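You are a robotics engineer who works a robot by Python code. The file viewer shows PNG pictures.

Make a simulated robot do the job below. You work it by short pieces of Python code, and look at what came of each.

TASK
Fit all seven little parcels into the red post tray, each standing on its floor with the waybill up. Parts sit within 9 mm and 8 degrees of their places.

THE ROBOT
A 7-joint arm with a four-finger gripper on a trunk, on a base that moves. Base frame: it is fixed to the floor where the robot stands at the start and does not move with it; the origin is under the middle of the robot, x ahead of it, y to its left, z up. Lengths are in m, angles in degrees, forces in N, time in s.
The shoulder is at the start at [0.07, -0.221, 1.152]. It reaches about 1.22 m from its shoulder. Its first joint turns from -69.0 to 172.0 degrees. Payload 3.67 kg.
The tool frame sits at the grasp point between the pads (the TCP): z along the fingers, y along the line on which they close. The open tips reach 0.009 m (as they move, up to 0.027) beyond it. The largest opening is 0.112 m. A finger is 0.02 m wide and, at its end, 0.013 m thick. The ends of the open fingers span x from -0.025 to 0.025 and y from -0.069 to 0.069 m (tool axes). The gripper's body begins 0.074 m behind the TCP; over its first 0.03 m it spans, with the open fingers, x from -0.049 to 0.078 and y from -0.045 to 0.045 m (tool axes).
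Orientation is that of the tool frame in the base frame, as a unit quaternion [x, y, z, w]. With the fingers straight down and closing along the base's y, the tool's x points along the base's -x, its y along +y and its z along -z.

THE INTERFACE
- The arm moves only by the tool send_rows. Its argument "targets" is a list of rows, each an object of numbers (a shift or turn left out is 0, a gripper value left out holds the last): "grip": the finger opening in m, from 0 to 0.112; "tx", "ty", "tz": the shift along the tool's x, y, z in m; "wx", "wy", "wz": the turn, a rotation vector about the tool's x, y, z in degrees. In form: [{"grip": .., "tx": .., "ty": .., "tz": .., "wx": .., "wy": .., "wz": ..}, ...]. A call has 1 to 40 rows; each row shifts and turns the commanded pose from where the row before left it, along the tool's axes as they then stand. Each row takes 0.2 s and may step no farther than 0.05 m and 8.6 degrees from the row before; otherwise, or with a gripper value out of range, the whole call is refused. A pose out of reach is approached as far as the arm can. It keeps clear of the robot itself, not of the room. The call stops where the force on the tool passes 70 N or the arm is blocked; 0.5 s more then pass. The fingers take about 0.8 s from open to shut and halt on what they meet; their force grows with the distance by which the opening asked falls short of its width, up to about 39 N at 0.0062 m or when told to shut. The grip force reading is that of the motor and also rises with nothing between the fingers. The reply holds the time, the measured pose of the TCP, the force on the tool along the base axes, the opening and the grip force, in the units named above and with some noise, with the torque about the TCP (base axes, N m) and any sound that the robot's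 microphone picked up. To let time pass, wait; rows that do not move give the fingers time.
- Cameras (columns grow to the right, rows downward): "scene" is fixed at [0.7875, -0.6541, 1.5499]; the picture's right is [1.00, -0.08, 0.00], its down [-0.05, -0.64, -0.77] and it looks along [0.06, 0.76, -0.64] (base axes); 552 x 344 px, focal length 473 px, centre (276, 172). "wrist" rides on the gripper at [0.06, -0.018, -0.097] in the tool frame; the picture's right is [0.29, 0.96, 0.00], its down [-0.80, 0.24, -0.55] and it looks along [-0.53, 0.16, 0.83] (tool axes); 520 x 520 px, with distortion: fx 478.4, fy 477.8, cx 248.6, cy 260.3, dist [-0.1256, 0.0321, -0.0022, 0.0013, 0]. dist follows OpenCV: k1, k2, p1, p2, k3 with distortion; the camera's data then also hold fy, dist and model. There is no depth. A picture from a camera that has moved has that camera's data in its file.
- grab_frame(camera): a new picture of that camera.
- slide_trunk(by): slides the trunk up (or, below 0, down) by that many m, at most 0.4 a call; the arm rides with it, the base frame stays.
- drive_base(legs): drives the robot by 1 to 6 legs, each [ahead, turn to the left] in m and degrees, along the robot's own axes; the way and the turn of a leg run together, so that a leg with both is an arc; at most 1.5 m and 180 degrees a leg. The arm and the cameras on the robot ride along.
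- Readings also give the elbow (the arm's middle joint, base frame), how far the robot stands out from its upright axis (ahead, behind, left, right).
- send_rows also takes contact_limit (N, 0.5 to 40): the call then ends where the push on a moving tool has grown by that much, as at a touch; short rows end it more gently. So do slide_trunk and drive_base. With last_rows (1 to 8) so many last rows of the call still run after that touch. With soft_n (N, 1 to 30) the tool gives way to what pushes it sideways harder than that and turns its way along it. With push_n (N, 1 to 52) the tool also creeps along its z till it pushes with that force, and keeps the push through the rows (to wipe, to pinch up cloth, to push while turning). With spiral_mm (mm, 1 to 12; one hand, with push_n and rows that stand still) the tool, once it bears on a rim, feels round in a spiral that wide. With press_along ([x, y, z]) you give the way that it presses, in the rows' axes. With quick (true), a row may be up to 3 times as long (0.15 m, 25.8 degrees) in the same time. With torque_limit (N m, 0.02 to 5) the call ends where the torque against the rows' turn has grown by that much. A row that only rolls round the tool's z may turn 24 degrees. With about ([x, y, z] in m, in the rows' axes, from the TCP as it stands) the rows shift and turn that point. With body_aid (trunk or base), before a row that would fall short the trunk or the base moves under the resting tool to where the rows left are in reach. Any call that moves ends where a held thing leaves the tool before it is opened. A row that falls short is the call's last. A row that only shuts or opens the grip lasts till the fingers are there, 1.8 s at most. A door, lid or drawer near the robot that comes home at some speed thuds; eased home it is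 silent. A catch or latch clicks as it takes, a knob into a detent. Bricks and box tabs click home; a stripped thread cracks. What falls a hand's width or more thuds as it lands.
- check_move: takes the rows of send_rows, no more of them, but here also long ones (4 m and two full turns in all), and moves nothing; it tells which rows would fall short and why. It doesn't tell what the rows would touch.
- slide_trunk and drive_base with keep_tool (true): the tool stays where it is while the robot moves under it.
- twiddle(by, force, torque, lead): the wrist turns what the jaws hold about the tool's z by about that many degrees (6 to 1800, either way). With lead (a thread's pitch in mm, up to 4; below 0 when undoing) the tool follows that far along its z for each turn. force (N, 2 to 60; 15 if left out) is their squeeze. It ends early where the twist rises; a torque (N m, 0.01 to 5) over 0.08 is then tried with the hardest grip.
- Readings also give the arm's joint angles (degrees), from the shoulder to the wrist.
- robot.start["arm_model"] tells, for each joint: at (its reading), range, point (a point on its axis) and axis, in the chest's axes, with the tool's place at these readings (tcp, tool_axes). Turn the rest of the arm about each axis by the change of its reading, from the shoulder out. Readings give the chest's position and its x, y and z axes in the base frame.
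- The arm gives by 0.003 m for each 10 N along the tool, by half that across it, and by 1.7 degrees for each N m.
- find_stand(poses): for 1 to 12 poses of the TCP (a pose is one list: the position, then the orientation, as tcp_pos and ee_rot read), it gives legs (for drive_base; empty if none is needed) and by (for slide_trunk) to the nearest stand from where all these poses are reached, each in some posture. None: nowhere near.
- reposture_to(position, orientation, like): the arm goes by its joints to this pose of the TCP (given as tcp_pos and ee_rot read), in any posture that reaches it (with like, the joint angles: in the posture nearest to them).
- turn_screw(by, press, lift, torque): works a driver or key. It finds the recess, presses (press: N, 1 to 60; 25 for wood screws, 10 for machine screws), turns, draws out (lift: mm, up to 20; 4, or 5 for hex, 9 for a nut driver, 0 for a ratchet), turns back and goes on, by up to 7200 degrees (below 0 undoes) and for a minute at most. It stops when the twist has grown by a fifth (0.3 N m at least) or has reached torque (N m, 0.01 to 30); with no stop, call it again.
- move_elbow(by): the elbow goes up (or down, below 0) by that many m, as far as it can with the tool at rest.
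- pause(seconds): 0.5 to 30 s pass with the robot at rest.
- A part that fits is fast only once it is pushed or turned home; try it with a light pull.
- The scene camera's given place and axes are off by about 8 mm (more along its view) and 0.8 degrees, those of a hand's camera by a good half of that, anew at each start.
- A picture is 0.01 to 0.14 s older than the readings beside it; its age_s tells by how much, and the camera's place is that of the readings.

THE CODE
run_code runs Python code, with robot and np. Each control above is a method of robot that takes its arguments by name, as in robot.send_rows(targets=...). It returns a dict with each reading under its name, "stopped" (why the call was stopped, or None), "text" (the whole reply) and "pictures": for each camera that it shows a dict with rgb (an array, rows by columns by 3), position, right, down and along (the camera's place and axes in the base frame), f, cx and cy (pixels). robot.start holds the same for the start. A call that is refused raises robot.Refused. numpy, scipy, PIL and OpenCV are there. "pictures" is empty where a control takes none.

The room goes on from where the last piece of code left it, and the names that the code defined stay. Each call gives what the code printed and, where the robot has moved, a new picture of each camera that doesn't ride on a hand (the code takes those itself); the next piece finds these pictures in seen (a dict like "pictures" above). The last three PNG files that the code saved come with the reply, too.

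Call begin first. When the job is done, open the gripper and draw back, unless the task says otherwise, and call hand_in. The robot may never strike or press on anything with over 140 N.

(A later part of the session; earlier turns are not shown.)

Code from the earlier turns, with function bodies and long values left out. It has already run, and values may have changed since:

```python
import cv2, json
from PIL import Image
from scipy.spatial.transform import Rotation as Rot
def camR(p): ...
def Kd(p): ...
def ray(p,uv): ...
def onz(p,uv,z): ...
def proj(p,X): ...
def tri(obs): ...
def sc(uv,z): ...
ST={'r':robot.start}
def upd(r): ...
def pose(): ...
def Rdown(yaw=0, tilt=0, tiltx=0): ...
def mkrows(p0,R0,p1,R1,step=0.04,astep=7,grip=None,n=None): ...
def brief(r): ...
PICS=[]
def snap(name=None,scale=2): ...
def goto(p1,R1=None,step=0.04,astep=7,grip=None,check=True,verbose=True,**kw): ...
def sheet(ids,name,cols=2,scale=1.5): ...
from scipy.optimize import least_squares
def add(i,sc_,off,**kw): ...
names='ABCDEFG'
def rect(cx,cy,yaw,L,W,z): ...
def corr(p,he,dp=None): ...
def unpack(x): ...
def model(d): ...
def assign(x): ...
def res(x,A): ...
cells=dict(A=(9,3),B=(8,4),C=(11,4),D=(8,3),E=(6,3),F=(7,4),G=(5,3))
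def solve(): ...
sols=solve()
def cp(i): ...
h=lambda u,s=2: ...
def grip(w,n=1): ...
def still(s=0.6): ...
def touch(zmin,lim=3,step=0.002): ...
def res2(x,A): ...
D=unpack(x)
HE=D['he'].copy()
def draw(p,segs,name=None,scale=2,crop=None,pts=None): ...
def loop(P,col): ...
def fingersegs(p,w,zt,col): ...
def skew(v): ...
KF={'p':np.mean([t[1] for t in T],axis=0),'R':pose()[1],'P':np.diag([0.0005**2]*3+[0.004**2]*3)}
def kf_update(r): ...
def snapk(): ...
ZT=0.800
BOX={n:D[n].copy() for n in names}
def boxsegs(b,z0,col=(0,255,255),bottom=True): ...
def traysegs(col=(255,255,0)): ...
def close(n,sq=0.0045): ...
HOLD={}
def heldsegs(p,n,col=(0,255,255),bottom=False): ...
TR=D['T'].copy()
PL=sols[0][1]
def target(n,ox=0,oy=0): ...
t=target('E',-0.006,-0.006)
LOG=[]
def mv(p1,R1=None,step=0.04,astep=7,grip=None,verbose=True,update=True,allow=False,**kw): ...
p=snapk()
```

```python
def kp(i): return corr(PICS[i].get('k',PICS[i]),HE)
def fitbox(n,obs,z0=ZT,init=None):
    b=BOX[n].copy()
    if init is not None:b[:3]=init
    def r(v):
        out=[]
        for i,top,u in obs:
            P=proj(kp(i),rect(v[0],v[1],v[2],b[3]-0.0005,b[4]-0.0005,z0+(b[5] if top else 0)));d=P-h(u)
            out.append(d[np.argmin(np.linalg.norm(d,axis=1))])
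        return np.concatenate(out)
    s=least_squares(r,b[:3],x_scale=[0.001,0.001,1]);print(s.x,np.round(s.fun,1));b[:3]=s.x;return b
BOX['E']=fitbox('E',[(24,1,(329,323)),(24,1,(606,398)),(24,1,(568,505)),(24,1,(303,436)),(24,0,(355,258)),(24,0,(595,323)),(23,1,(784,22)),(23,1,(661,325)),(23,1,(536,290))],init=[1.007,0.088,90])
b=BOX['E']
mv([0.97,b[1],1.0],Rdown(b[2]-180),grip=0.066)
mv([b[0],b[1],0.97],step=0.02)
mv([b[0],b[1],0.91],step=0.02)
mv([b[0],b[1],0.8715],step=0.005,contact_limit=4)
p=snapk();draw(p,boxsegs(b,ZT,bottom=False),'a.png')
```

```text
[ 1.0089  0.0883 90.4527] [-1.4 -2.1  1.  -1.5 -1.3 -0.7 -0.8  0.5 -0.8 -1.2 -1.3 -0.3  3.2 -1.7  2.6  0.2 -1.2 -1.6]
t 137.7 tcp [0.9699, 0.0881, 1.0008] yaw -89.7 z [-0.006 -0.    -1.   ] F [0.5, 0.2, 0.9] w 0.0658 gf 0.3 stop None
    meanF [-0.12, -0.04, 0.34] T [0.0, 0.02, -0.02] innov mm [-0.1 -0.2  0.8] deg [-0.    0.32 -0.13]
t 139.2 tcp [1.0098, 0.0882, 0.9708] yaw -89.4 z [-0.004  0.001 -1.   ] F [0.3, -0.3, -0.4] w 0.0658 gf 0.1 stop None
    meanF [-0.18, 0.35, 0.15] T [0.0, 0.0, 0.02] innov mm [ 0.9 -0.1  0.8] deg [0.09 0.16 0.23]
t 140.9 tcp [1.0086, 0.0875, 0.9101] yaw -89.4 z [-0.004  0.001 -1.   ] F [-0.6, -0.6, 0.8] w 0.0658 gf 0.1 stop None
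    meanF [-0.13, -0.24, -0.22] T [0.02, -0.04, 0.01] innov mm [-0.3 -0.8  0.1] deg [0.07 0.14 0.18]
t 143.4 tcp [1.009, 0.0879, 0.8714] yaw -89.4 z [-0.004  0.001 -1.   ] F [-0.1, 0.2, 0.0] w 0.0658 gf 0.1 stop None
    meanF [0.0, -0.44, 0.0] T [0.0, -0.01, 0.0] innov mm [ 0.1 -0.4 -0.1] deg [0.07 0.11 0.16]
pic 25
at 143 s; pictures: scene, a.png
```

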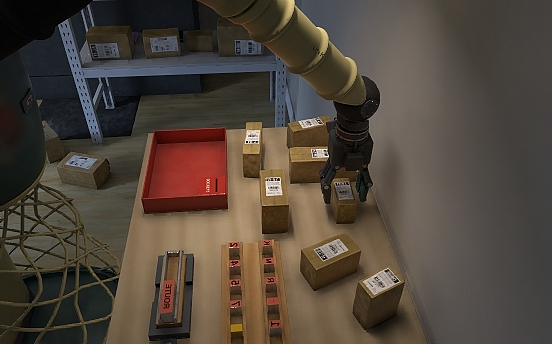

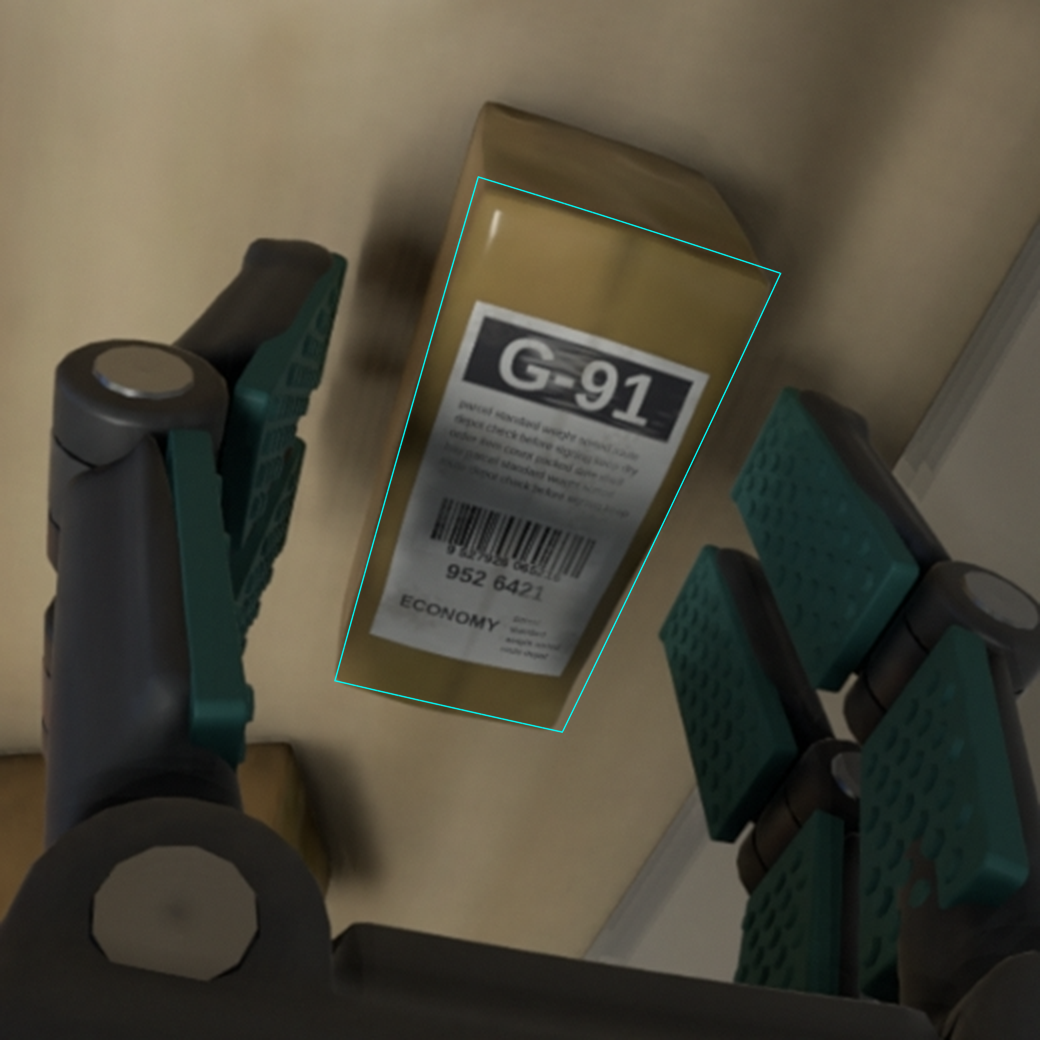

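```python
for g in (0.056,0.049,0.0455,0.042,0.0385):
    r=grip(g,3);print(g,r['gripper_width'],r['grasp_force'],r['contact_force'])
def gray(p): return cv2.cvtColor(p['rgb'],cv2.COLOR_RGB2GRAY)
def wpic(): return robot.grab_frame(camera='wrist')['pictures']['wrist']
def track(p0,p1,pts):
    pts=np.array(pts,np.float32)
    def nz(p):
        g=gray(p).astype(np.float32);m=cv2.GaussianBlur(g,(0,0),10);return np.clip(128*g/(m+5),0,255).astype(np.uint8)
    q,st,e=cv2.calcOpticalFlowPyrLK(nz(p0),nz(p1),pts,None,winSize=(25,25))
    return np.round(q-pts,1).ravel()
LP=[(256,178),(325,203),(215,303),(255,268)]
w0=wpic()
mv(KF['p']+[0,0,0.004],step=0.002)
for k in range(4):
    r=still(4);print(r['gripper_width'],r['grasp_force'],r['mean force'],track(w0,wpic(),LP))
Image.fromarray(wpic()['rgb']).resize((1560,1560),Image.LANCZOS).save('a.png')
```

```text
0.056 0.0556 0.1 [-0.3, -0.5, 0.4]
0.049 0.0484 0.1 [-0.1, -0.4, 0.6]
0.0455 0.0454 0.1 [-0.8, 0.0, 0.4]
0.042 0.0423 3.8 [0.2, 0.3, -1.3]
0.0385 0.0423 22.2 [-0.4, 0.7, 0.8]
t 150.6 tcp [1.0092, 0.0898, 0.8758] yaw -89.4 z [-0.006  0.003 -1.   ] F [-0.1, 0.9, -1.5] w 0.0423 gf 22.1 stop None
    meanF [0.05, -0.17, -0.75] T [0.03, 0.01, 0.02] innov mm [0.3 1.5 0.3] deg [0.15 0.18 0.14]
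0.0423 21.7 [0.14, 0.02, -0.75] [-0. -0. -0. -0.  0.  0.  0.  0.]
0.0423 21.8 [0.05, 0.07, -0.77] [-0. -0. -0. -0.  0.  0.  0. -0.]
0.0423 21.6 [-0.06, -0.07, -0.79] [-0. -0. -0. -0.  0.  0.  0. -0.]
0.0423 21.4 [0.11, 0.01, -0.82] [-0.  -0.  -0.  -0.   0.1  0.   0.   0. ]
at 167 s; pictures: scene, a.png
```

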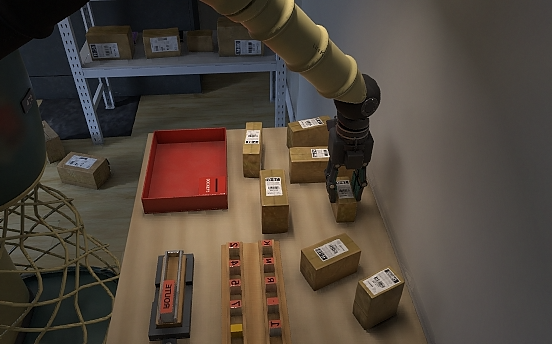

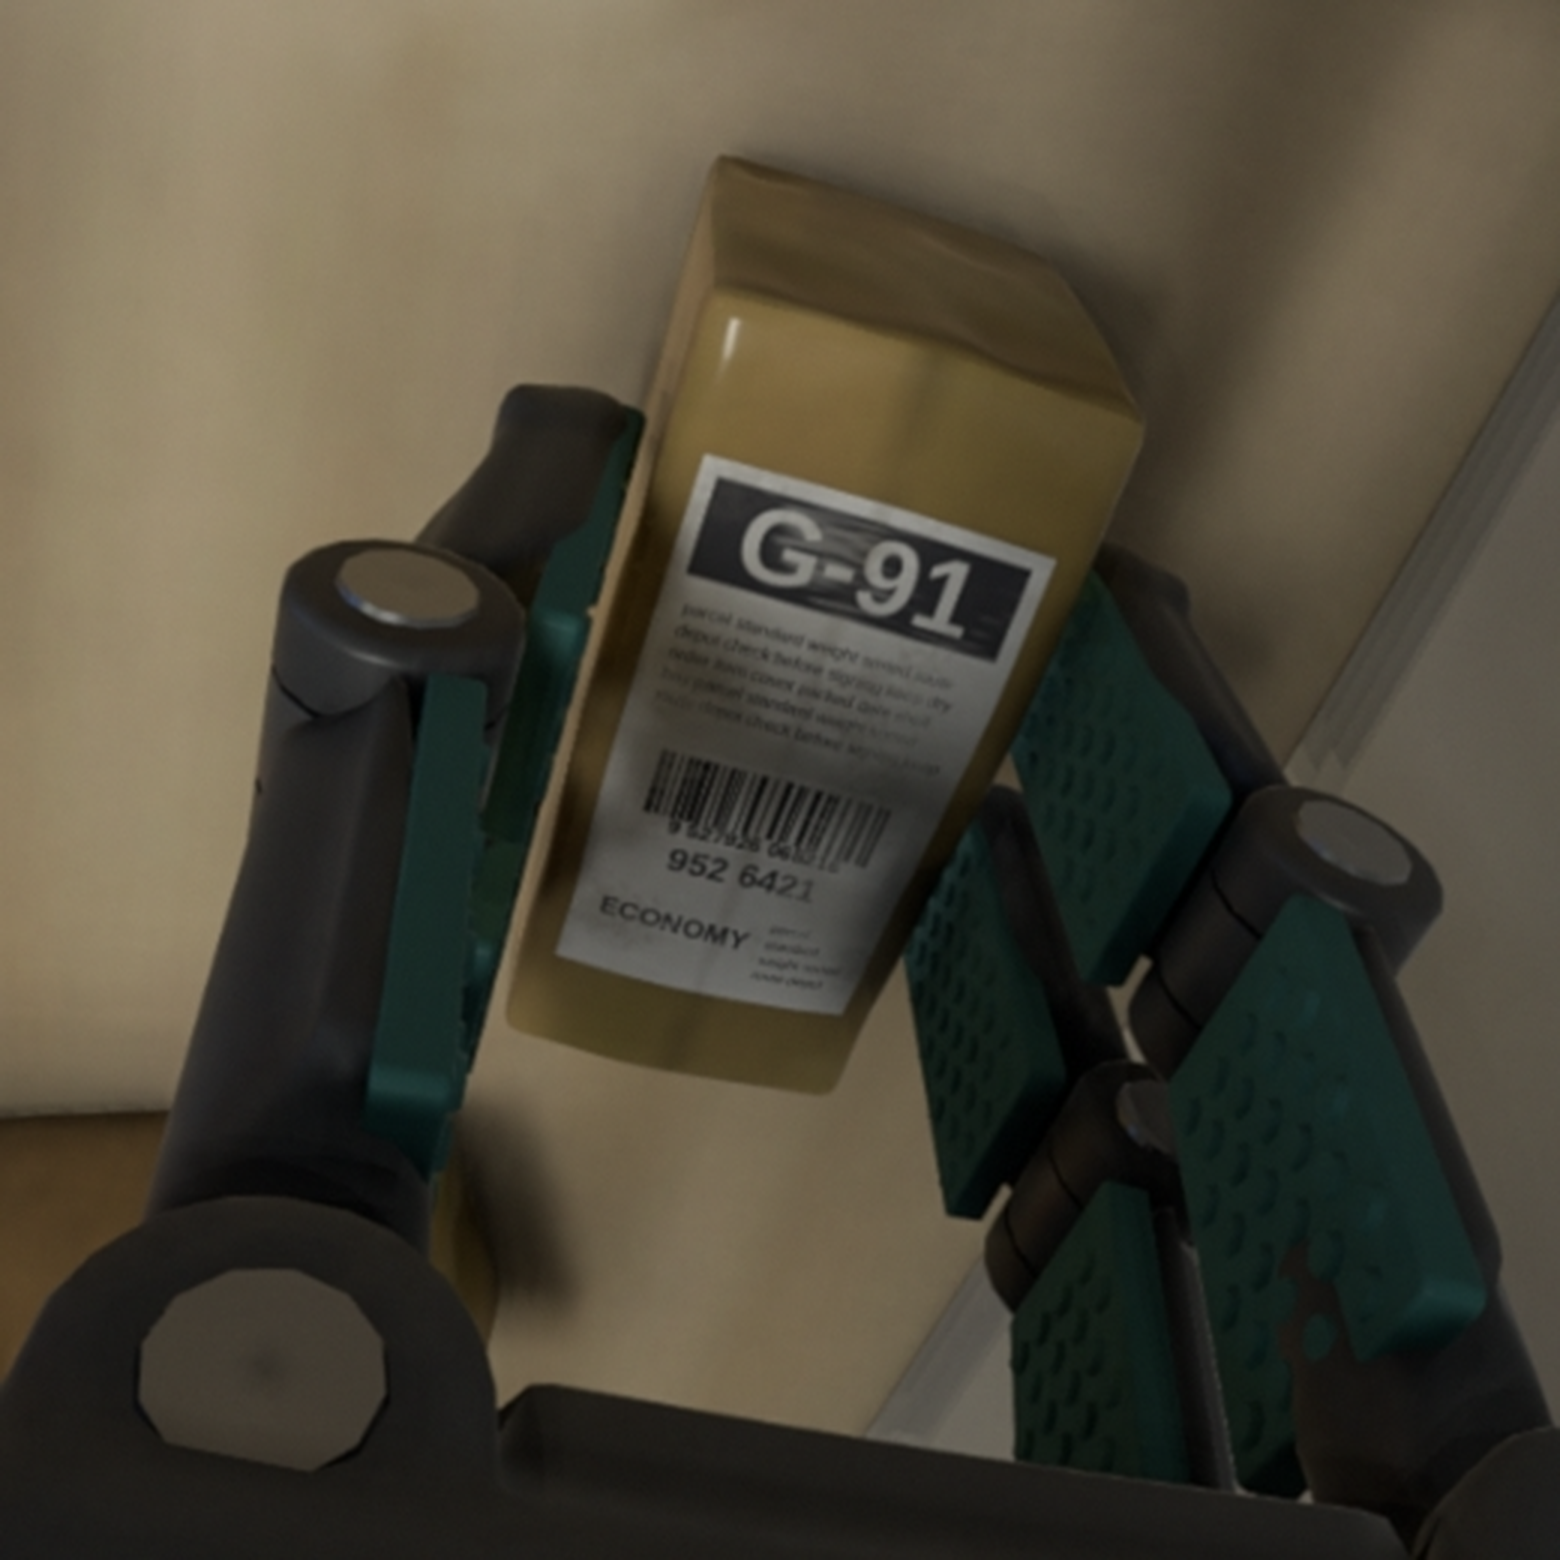

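```python
P0=KF['p'].copy()
for d in ([-0.025,0,0],[0,0,0],[0,0,0.02],[0,0,0],[0,0.02,0],[0,-0.01,0],[-0.05,0,0]):
    mv(P0+d,step=0.03,verbose=False);r=ST['r'];print(d,r['gripper_width'],r['grasp_force'],r['mean force'],track(w0,wpic(),LP))
```

```text
[-0.025, 0, 0] 0.0423 22.2 [0.4, -0.29, -0.81] [-0.  -0.  -0.  -0.   0.1  0.   0.1 -0.1]
[0, 0, 0] 0.0423 21.7 [-0.03, -0.1, -0.69] [-0. -0. -0. -0.  0.  0.  0. -0.]
[0, 0, 0.02] 0.0423 22.0 [0.0, -0.08, -0.75] [-0.  -0.  -0.  -0.   0.   0.   0.  -0.1]
[0, 0, 0] 0.0423 21.9 [-0.43, 0.18, -0.68] [-0. -0. -0. -0.  0.  0.  0. -0.]
[0, 0.02, 0] 0.0423 22.0 [0.38, 0.27, -1.11] [-0. -0. -0. -0.  0.  0.  0. -0.]
[0, -0.01, 0] 0.0423 21.7 [-0.04, 0.11, -0.83] [-0.   0.  -0.  -0.1  0.   0.   0.  -0. ]
[-0.05, 0, 0] 0.0423 22.0 [0.07, -0.29, -0.41] [-0.  -0.   0.  -0.   0.1  0.   0.1 -0.2]
at 175 s; pictures: scene
```

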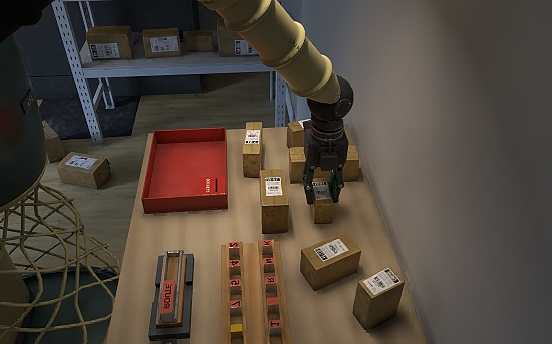

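```python
HOLD['E']=[0,0,0,0.0715]
def chk(): r=ST['r'];print('   hold',r['gripper_width'],r['grasp_force'],track(w0,wpic(),LP))
for z in (0.91,0.94,0.968):
    mv([KF['p'][0],KF['p'][1],z],step=0.01,verbose=False);chk()
mv([0.70,0.24,0.968],Rdown(-90+TR[2]),step=0.02);chk()
t=target('E',-0.007,-0.007)
mv([t[0],t[1],0.93],step=0.015);chk()
p=snapk();draw(p,heldsegs(p,'E')+traysegs(),'b.png')
```

```text
hold 0.0423 21.9 [-0.  -0.  -0.  -0.1  0.1 -0.   0.1 -0.3]
   hold 0.0423 21.7 [-0.1 -0.  -0.  -0.1  0.1 -0.   0.1 -0.2]
   hold 0.0423 22.2 [-0.  -0.  -0.  -0.1  0.   0.   0.1 -0.2]
t 183.7 tcp [0.6999, 0.2407, 0.9694] yaw -90.0 z [-0.007  0.004 -1.   ] F [-0.3, -0.6, -1.3] w 0.0423 gf 21.8 stop None
    meanF [0.34, 0.32, -0.63] T [-0.02, -0.02, -0.01] innov mm [-0.1  0.7  1.4] deg [ 0.24  0.41 -0.07]
   hold 0.0423 21.8 [-0.  -0.  -0.  -0.1  0.1 -0.1  9.4  2.5]
t 185.9 tcp [0.7212, 0.3158, 0.9315] yaw -90.0 z [ 0.004  0.001 -1.   ] F [0.5, -0.4, -0.8] w 0.0423 gf 21.7 stop None
    meanF [-0.2, -0.17, -0.82] T [0.01, 0.0, 0.02] innov mm [-0.5 -1.2  1.5] deg [ 0.06 -0.29 -0.06]
   hold 0.0423 21.7 [ 0.  -0.  -0.  -0.1  0.1 -0.   9.2  3. ]
pic 26
at 186 s; pictures: scene, b.png
```

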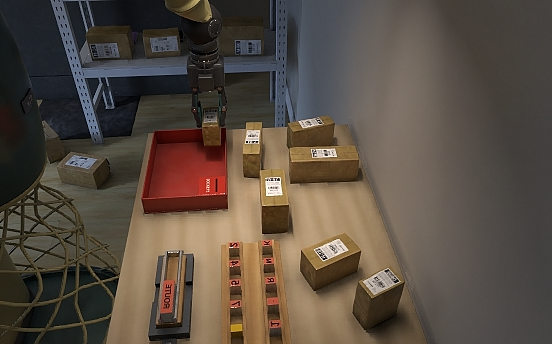

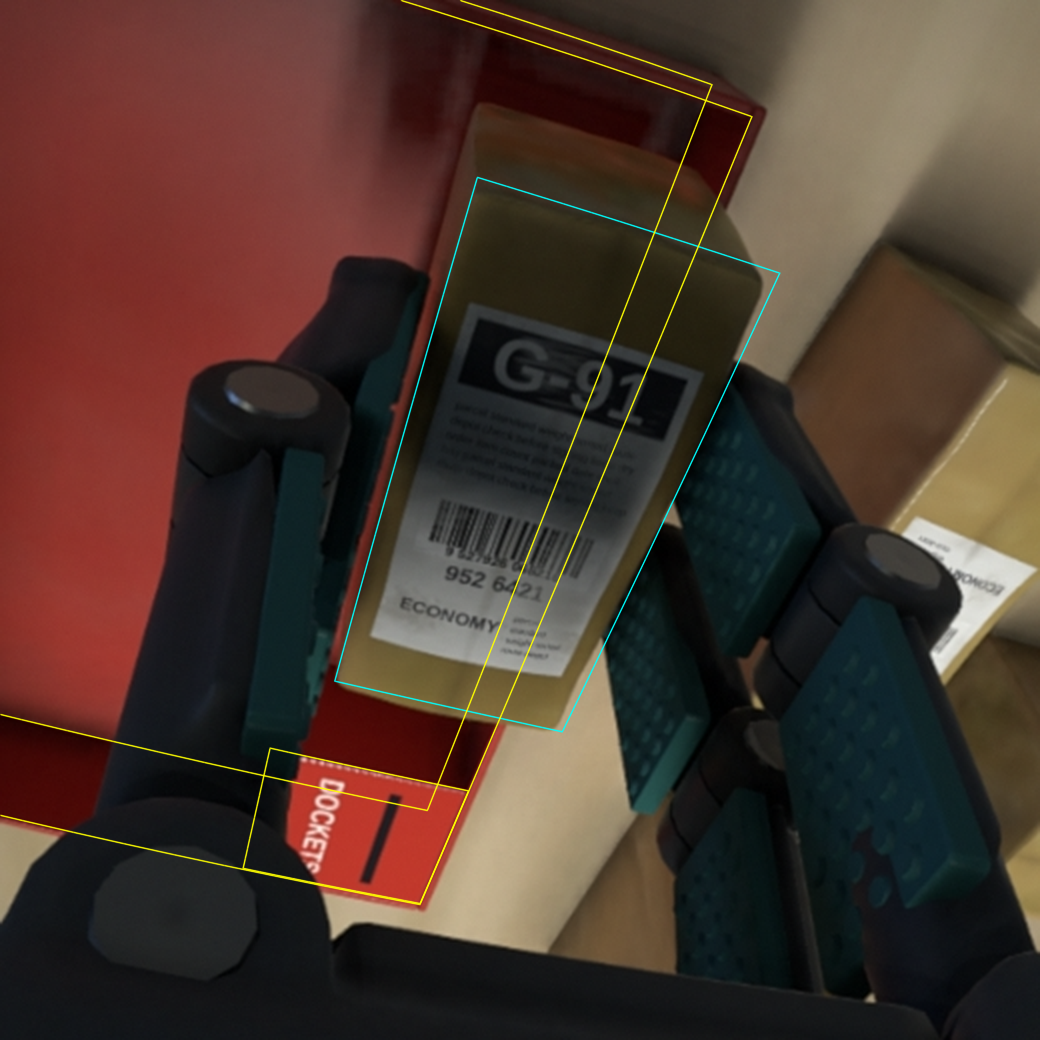

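```python
mv([t[0],t[1],0.879],step=0.004,contact_limit=3)
p=snapk();draw(p,heldsegs(p,'E')+traysegs(),'a.png')
t=target('E',0.0,0.0007)
mv([t[0],t[1],0.8785],step=0.001,contact_limit=2,allow=True)
p=snapk();draw(p,heldsegs(p,'E')+traysegs(),'b.png')
```

```text
t 189.5 tcp [0.7211, 0.3166, 0.8801] yaw -90.0 z [ 0.004  0.001 -1.   ] F [0.8, -0.2, -1.0] w 0.0423 gf 21.5 stop None
    meanF [0.18, -0.08, -0.46] T [-0.01, -0.02, 0.03] innov mm [-0.6 -0.4  1.1] deg [ 0.04 -0.27 -0.06]
pic 27
t 192.4 tcp [0.7273, 0.3242, 0.8782] yaw -90.0 z [ 0.003  0.003 -1.   ] F [-0.8, 0.3, -0.5] w 0.0423 gf 21.6 stop None
    meanF [0.3, 0.3, -0.5] T [0.05, 0.0, -0.03] innov mm [-1.4 -0.6 -0.3] deg [ 0.11 -0.18 -0.06]
pic 28
at 192 s; pictures: scene, a.png, b.png
```

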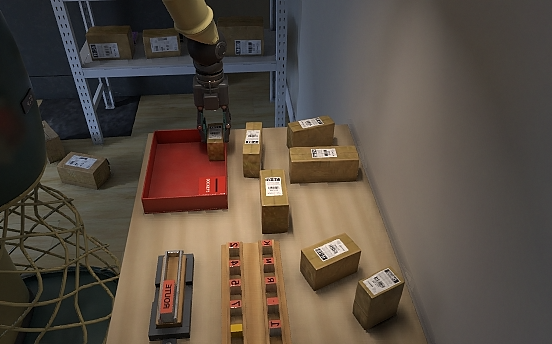

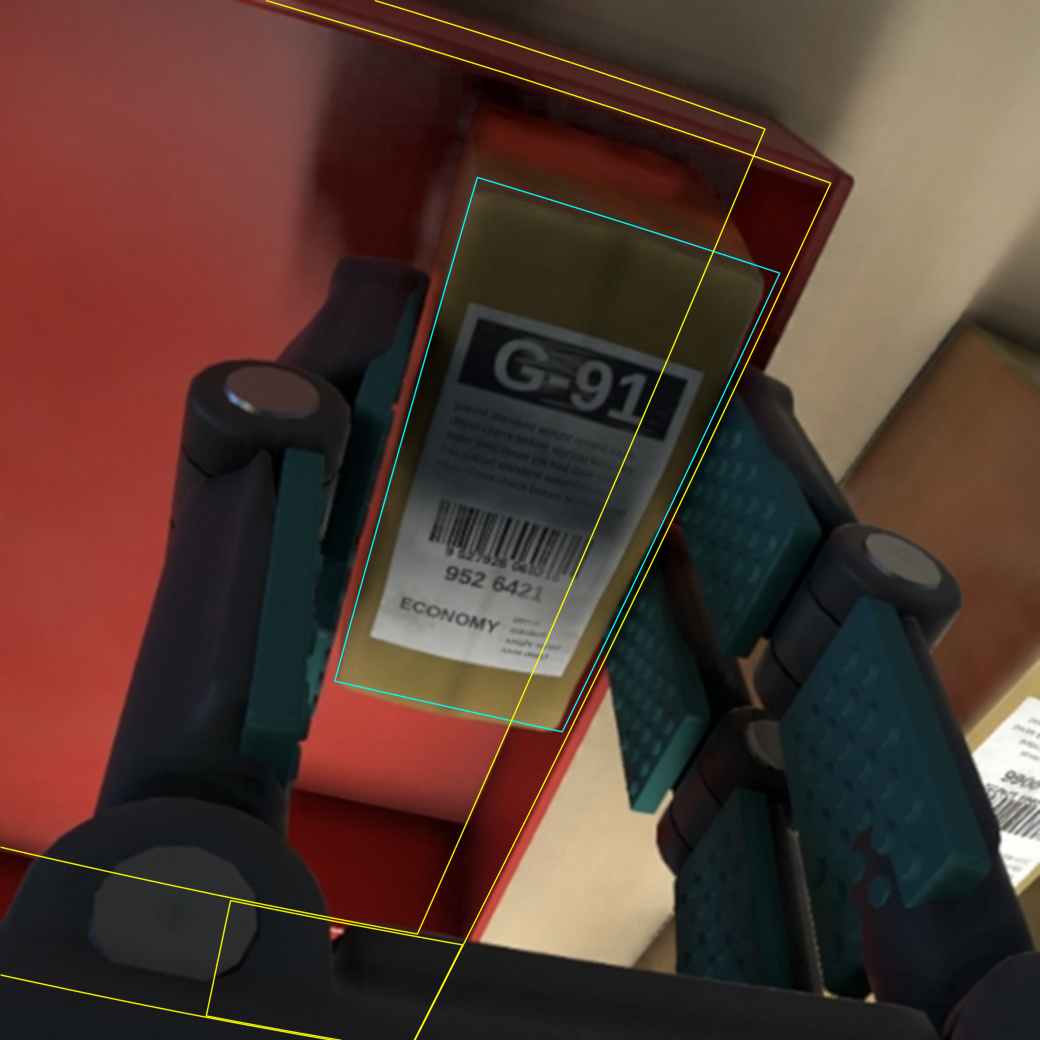

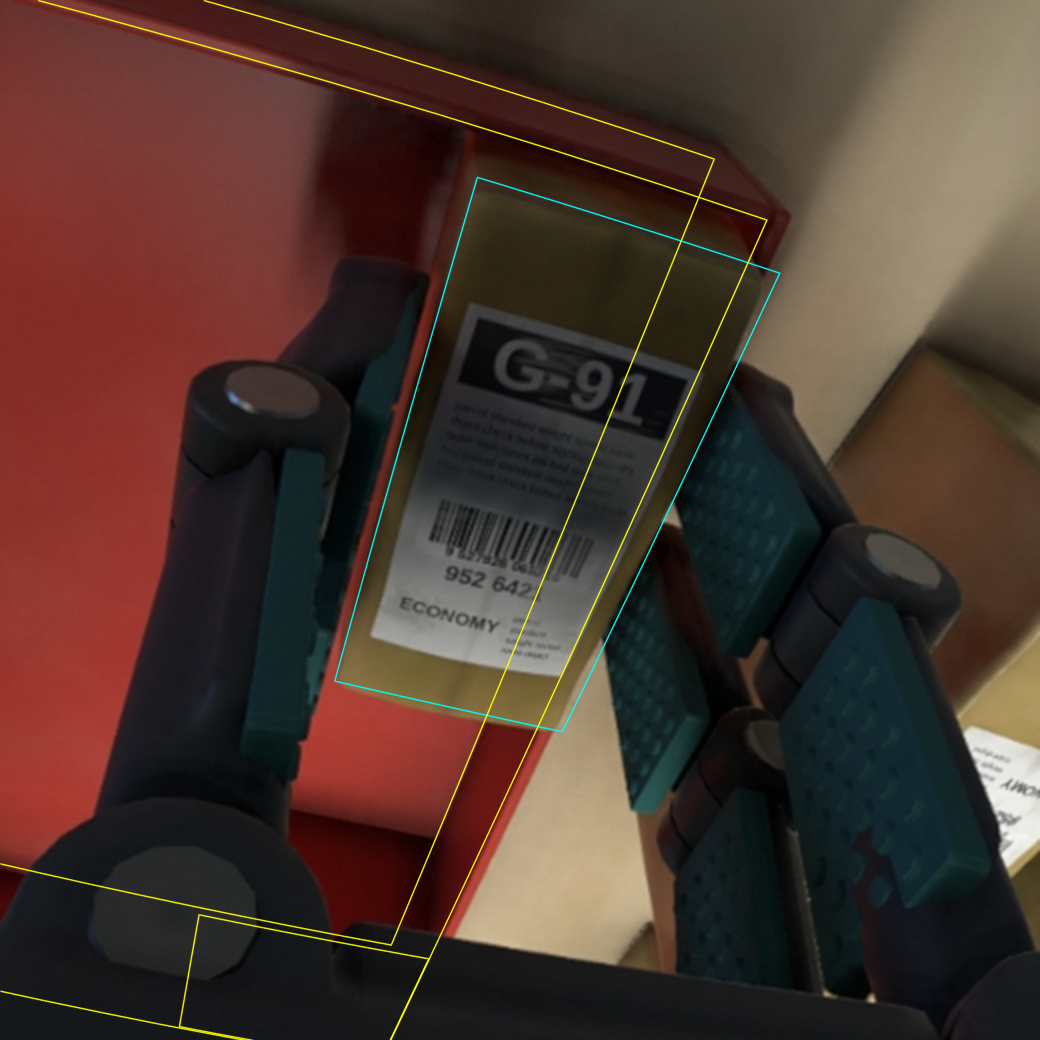

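```python
def rel(d,**kw):
    # tiny move along base axes, no filter update
    R=KF['R'];v=R.inv().apply(d)
    r=upd(robot.send_rows(targets=[dict(tx=float(v[0]),ty=float(v[1]),tz=float(v[2]))],**kw));KF['p']=KF['p']+d
    if r['stopped']:print(r['stopped'])
    return still(1.0)
for ax in (0,1):
    d=np.zeros(3);d[ax]=0.0007;k=0
    for k in range(1,7):
        r=rel(d);print(ax,k,KF['p'],r['tcp_pos'],r['mean force'])
        if abs(r['mean force'][ax])>1.2:break
    rel(-d*k)
p=snapk();draw(p,heldsegs(p,'E')+traysegs(),'b.png')
```

```text
0 1 [0.7292 0.3247 0.8784] [0.7279, 0.3254, 0.8771] [-0.26, -0.62, -1.03]
0 2 [0.7299 0.3247 0.8784] [0.7297, 0.3243, 0.878] [-0.08, -0.1, 0.08]
0 3 [0.7306 0.3247 0.8784] [0.7297, 0.3244, 0.878] [-0.27, -0.03, 0.2]
0 4 [0.7313 0.3247 0.8784] [0.7301, 0.3242, 0.8779] [-2.69, 0.34, 0.21]
1 1 [0.7285 0.3254 0.8784] [0.7276, 0.3264, 0.8772] [-0.2, -0.22, -0.82]
1 2 [0.7285 0.3261 0.8784] [0.7277, 0.3266, 0.8772] [-0.08, -2.53, 0.51]
pic 29
at 205 s; pictures: scene, b.png
```

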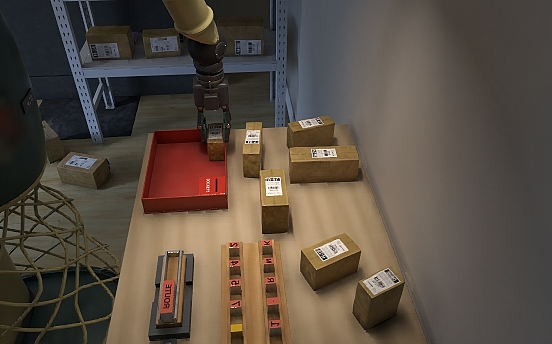

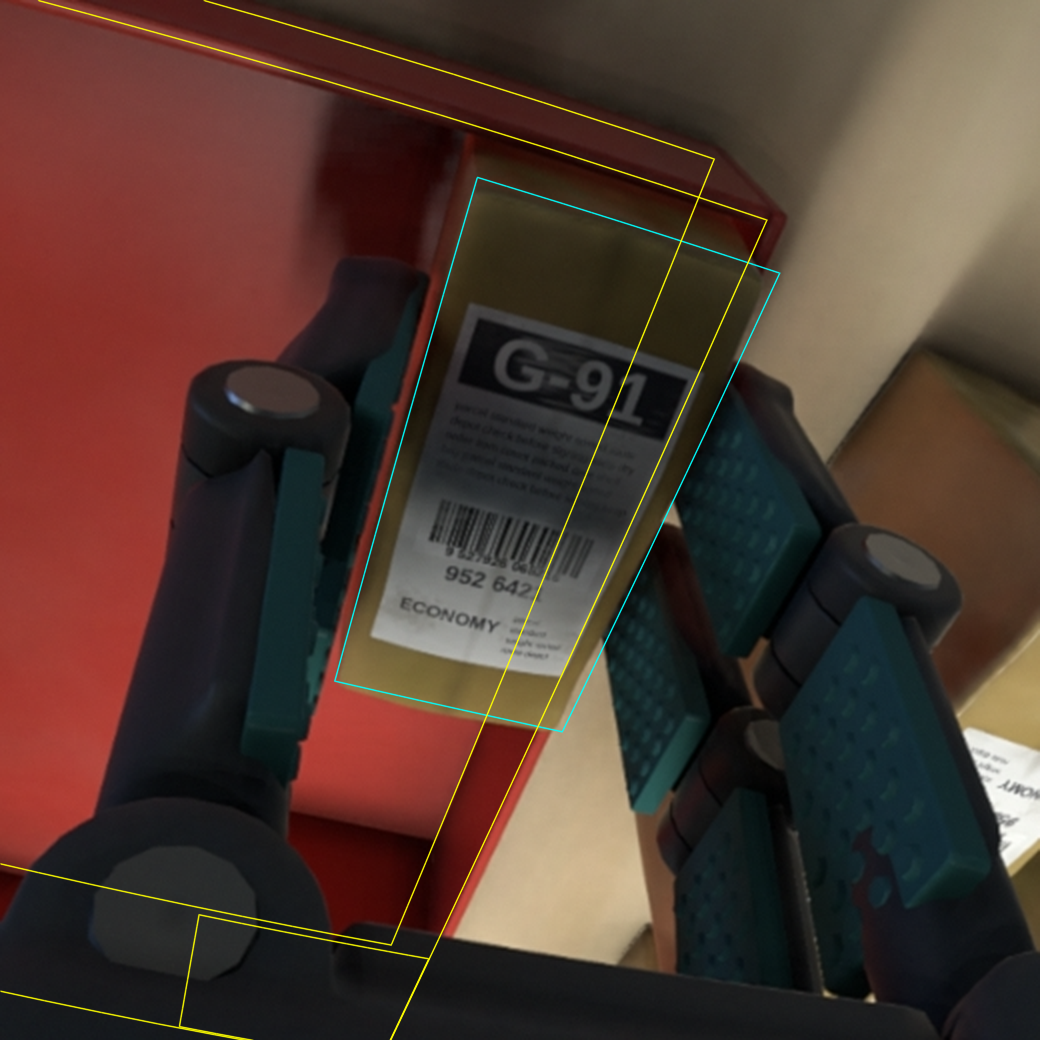

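```python
def setdown(maxd=0.008,thr=1.0,base=None):
    z0=KF['p'][2]
    for k in range(int(maxd/0.001)):
        r=rel(np.array([0,0,-0.001]));print('  ',np.round(KF['p'][2],4),r['tcp_pos'],r['mean force'])
        if r['mean force'][2]>thr:return True
    return False
rel(np.array([0.0008,0.0002,0]))
print(setdown())
```

```text
0.8774 [0.7276, 0.3242, 0.8782] [0.08, 0.22, 0.06]
   0.8764 [0.7279, 0.3246, 0.8781] [0.08, -0.59, 3.03]
True
at 209 s; pictures: scene
```

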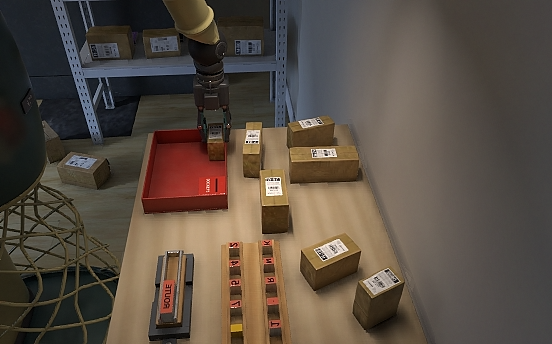

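```python
print(ST['r']['ft_torque'])
rel(np.array([0,0,0.0005]))
w1=wpic()
grip(0.046,2);grip(0.054,2);r=still();print(r['gripper_width'],r['mean force'],track(w1,wpic(),LP))
mv(KF['p']+[0,0,0.03],step=0.006)
mv([0.71,0.29,1.0],grip=0.08,step=0.03)
def placed(n,ox=0,oy=0):
    b=BOX[n].copy();b[:2]=target(n,ox,oy);b[2]=TR[2]+(0 if PL[n][2]>PL[n][3] else 90);return b
ZF=0.805
p=snapk();draw(p,boxsegs(placed('E'),ZF,bottom=False)+traysegs(),'a.png')
```

```text
[0.07, 0.09, 0.0]
0.0539 [-0.09, 0.07, -0.01] [-22.4  -2.   22.1  -7.1 -36.9  -5.4  18.8   6.9]
t 214.4 tcp [0.7283, 0.3258, 0.9069] yaw -90.0 z [-0.003  0.003 -1.   ] F [0.2, -0.1, 0.0] w 0.0539 gf 0.1 stop None
    meanF [-0.16, 0.03, -0.21] T [-0.02, 0.0, -0.04] innov mm [-1.   0.9 -0. ] deg [ 0.11  0.16 -0.07]
t 216.3 tcp [0.7102, 0.2897, 1.0] yaw -90.0 z [-0.003  0.003 -1.   ] F [0.6, 0.1, -0.3] w 0.0801 gf 0.1 stop None
    meanF [0.31, -0.05, 0.14] T [-0.01, -0.03, 0.02] innov mm [ 0.2 -0.3  0. ] deg [ 0.1   0.15 -0.06]
pic 30
at 216 s; pictures: scene, a.png
```

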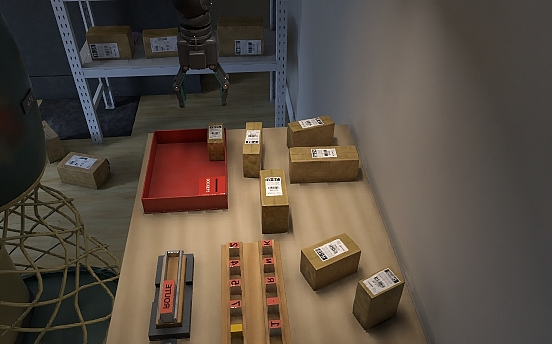

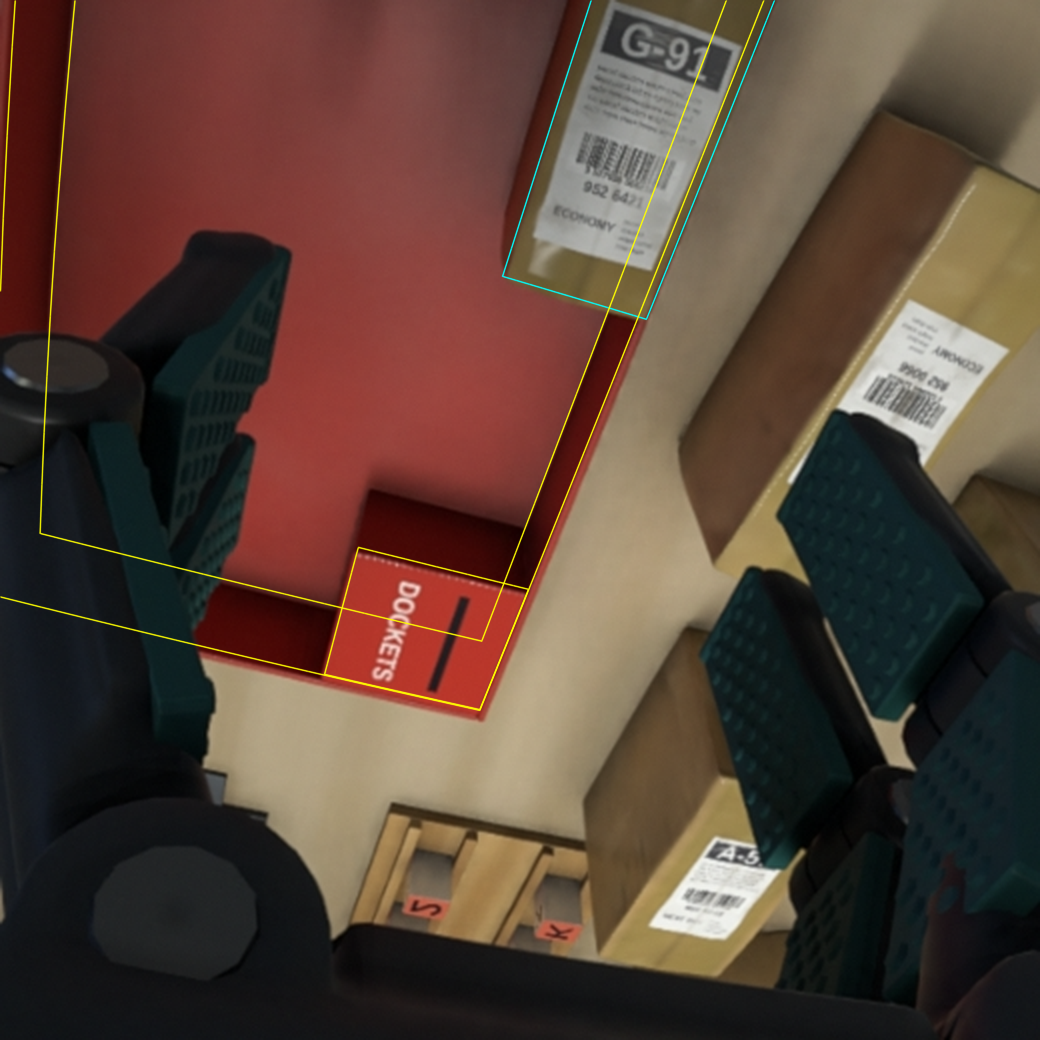

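```python
def approach(n,psi,tipz,zh=1.0,dxt=0.0):
    b=BOX[n];R=Rdown(psi);c=np.r_[b[:2],0]+R.apply([dxt,0,0])
    mv([KF['p'][0],KF['p'][1],max(zh,KF['p'][2])],verbose=False)
    mv([c[0],c[1],zh],R,step=0.035,grip=b[4]+0.026,verbose=False)
    p=snapk();draw(p,boxsegs(b,ZT),'a.png')
    mv([c[0],c[1],ZT+b[5]+0.042],step=0.02,verbose=False)
    mv([c[0],c[1],ZT+tipz+0.027],step=0.005,contact_limit=4)
    p=snapk();draw(p,boxsegs(b,ZT,bottom=False),'b.png')
    HOLD[n]=[-dxt,0,0,tipz+0.027]
approach('F',BOX['F'][2],0.0425)
```

```text
pic 31
t 227.2 tcp [0.9504, -0.0792, 0.8696] yaw 22.7 z [-0.003  0.004 -1.   ] F [-0.3, 0.0, 0.3] w 0.0801 gf 0.1 stop None
    meanF [-0.2, -0.03, 0.06] T [-0.01, 0.02, -0.01] innov mm [-0.4  1.3  0.1] deg [ 0.11  0.07 -0.05]
pic 32
at 227 s; pictures: scene, a.png, b.png
```

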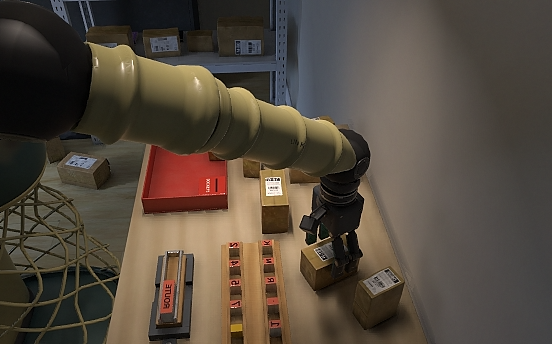

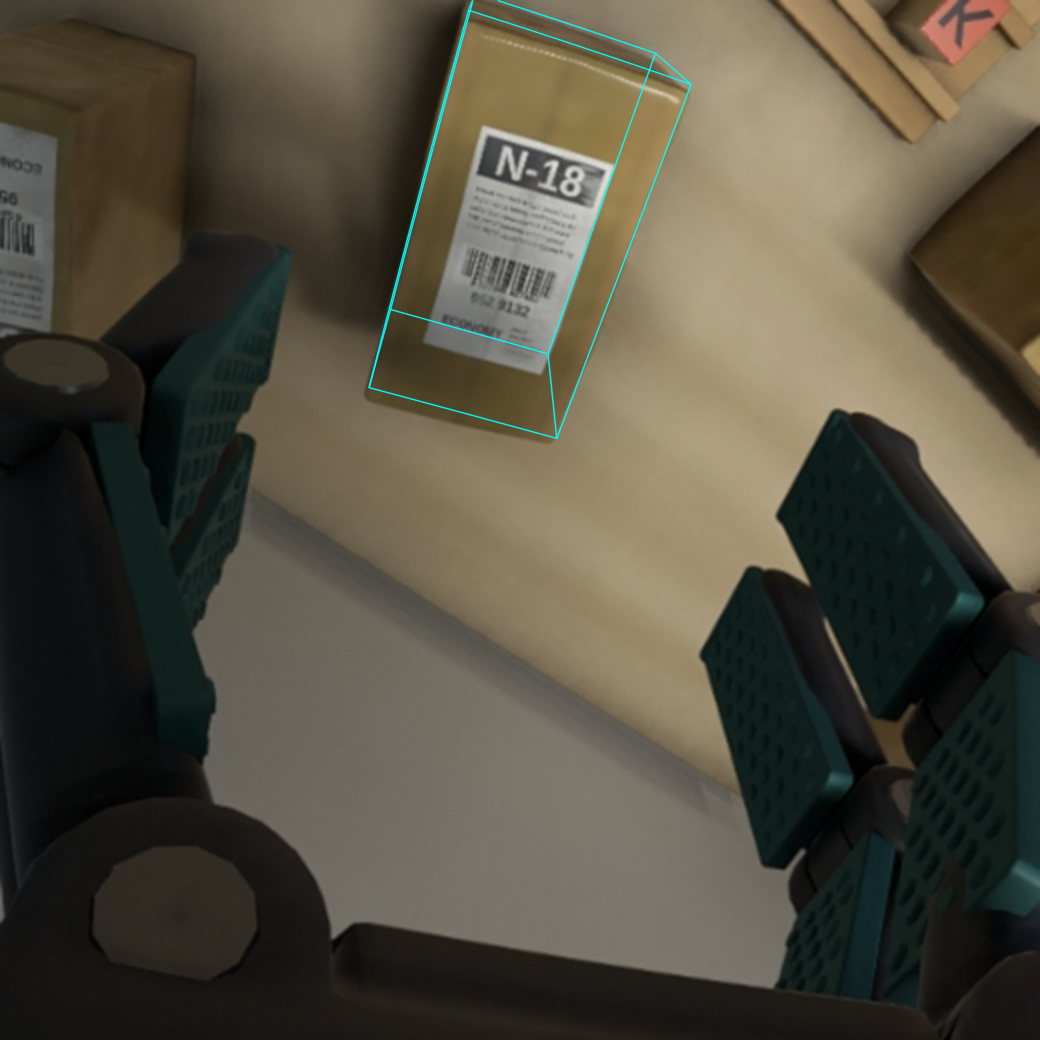

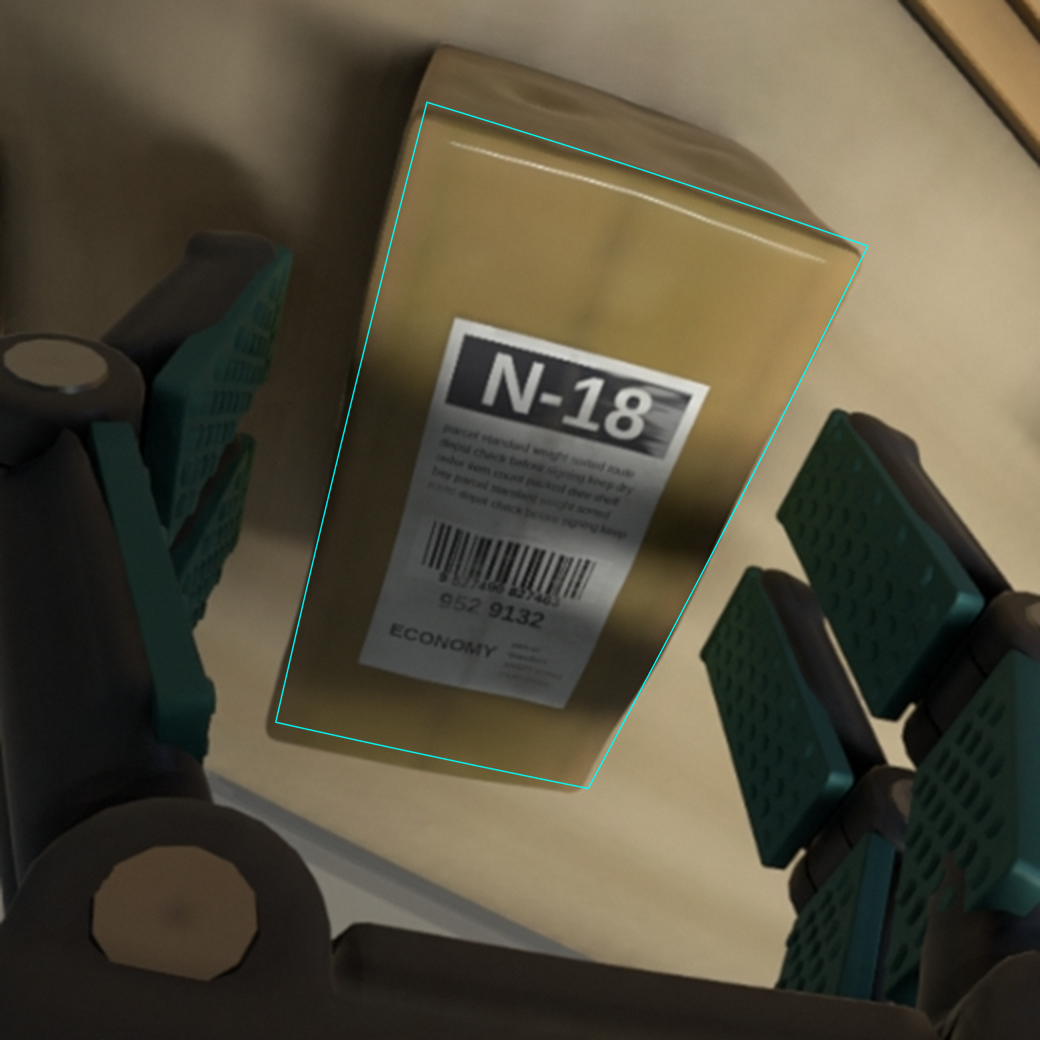

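```python
for n in names: BOX[n][3]=cells[n][0]*0.015-0.0035;BOX[n][4]=cells[n][1]*0.015-0.0035
def grasp(n,name='a.png'):
    global w0
    w=cells[n][1]*0.015-0.0027;g=ST['r']['gripper_width']
    for gg in [v for v in (w+0.014,w+0.007,w+0.003) if v<g-0.003]: grip(gg,1)
    r=grip(w-0.0037,4);print('closed',r['gripper_width'],r['grasp_force'],r['contact_force'])
    w0=wpic()
    mv(KF['p']+[0,0,0.004],step=0.002,verbose=False)
    r=still(2);print(r['gripper_width'],r['grasp_force'],r['mean force'],r['ft_torque'],track(w0,wpic(),LP))
    p=snapk();draw(p,heldsegs(p,n,bottom=True),name)
rel(KF['R'].apply([-0.002,0,0]))
grasp('F')
```

```text
closed 0.0577 23.5 [0.8, 1.2, 0.2]
0.0577 22.9 [0.04, -0.07, -1.23] [0.01, -0.04, 0.0] [-0. -0. -0. -0. -0. -0. -0.  0.]
pic 33
at 236 s; pictures: scene, a.png
```

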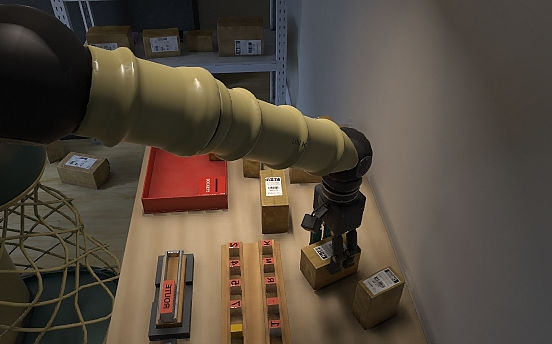

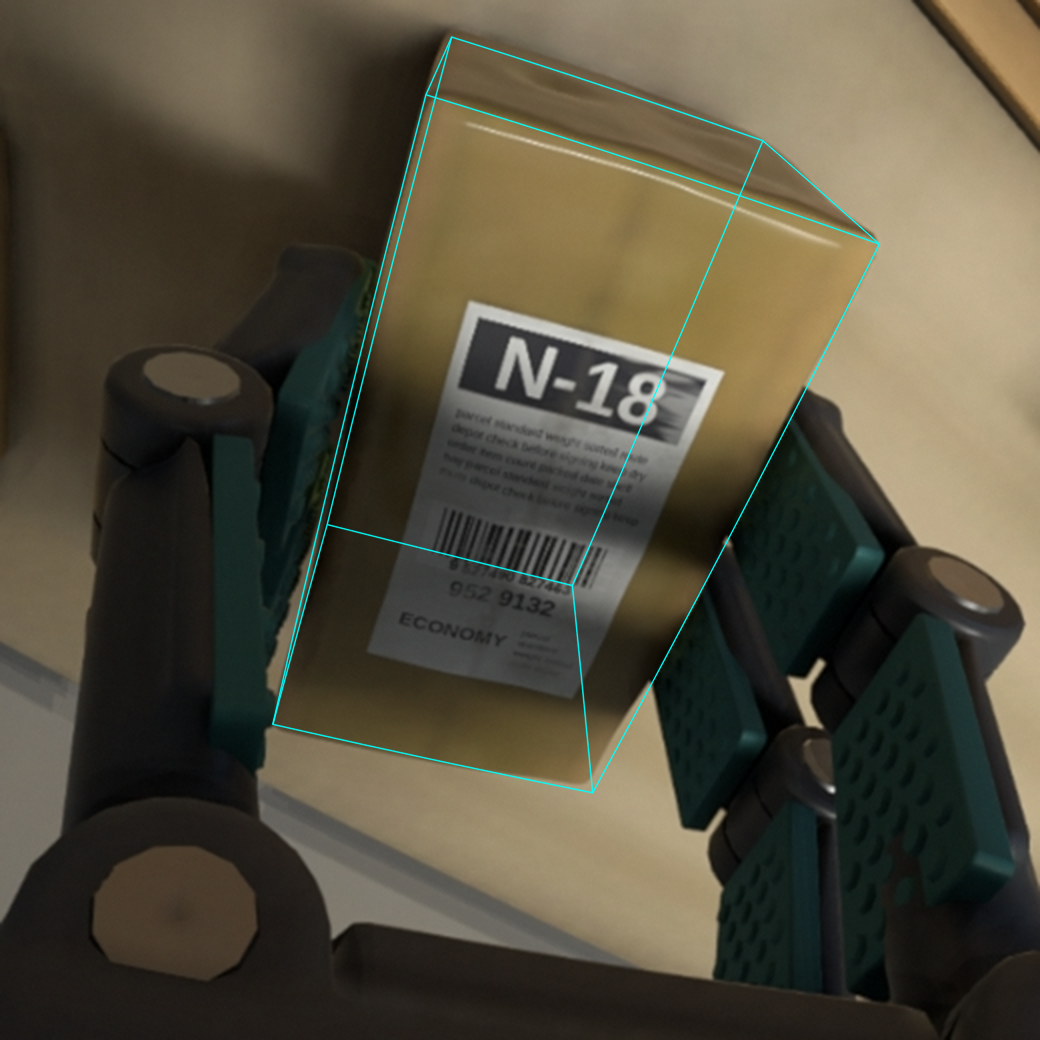

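```python
LP=[(256,178),(325,203),(215,303)]
def lift(z):
    z0=KF['p'][2]
    for zz in np.linspace(z0,z,3)[1:]:
        mv([KF['p'][0],KF['p'][1],zz],step=0.01,verbose=False);chk()
lift(0.968)
mv([0.69,0.22,0.968],Rdown(-90+TR[2]),step=0.02,astep=5);chk()
t=target('F',-0.007,0.0003)
mv([t[0],t[1],0.943],step=0.012);chk()
p=snapk();draw(p,heldsegs(p,'F')+traysegs()+boxsegs(placed('E'),ZF,(0,255,0),False),'b.png')
```

```text
hold 0.0577 22.7 [-0.  0. -0. -0. -0. -0.]
   hold 0.0577 23.1 [-0.   0.  -0.  -0.  -0.1 -0. ]
t 246.0 tcp [0.6898, 0.2202, 0.967] yaw -89.7 z [ 0.001 -0.001 -1.   ] F [0.4, -0.9, -0.6] w 0.0577 gf 23.2 stop None
    meanF [-0.02, 0.22, -1.1] T [-0.02, 0.01, 0.0] innov mm [-0.2  0.2 -1. ] deg [-0.08 -0.08  0.25]
   hold 0.0577 23.2 [-0.   0.   0.  -0.1 -0.  -0. ]
t 247.5 tcp [0.7153, 0.226, 0.9433] yaw -89.7 z [ 0.001 -0.001 -1.   ] F [-0.2, -0.4, -0.2] w 0.0577 gf 23.2 stop None
    meanF [0.18, -0.36, -1.3] T [-0.01, 0.01, 0.02] innov mm [ 1.  -0.8  0.3] deg [-0.05 -0.05  0.2 ]
   hold 0.0577 23.2 [ 0.   0.1  0.  -0.1 -0.  -0. ]
pic 34
at 247 s; pictures: scene, b.png
```

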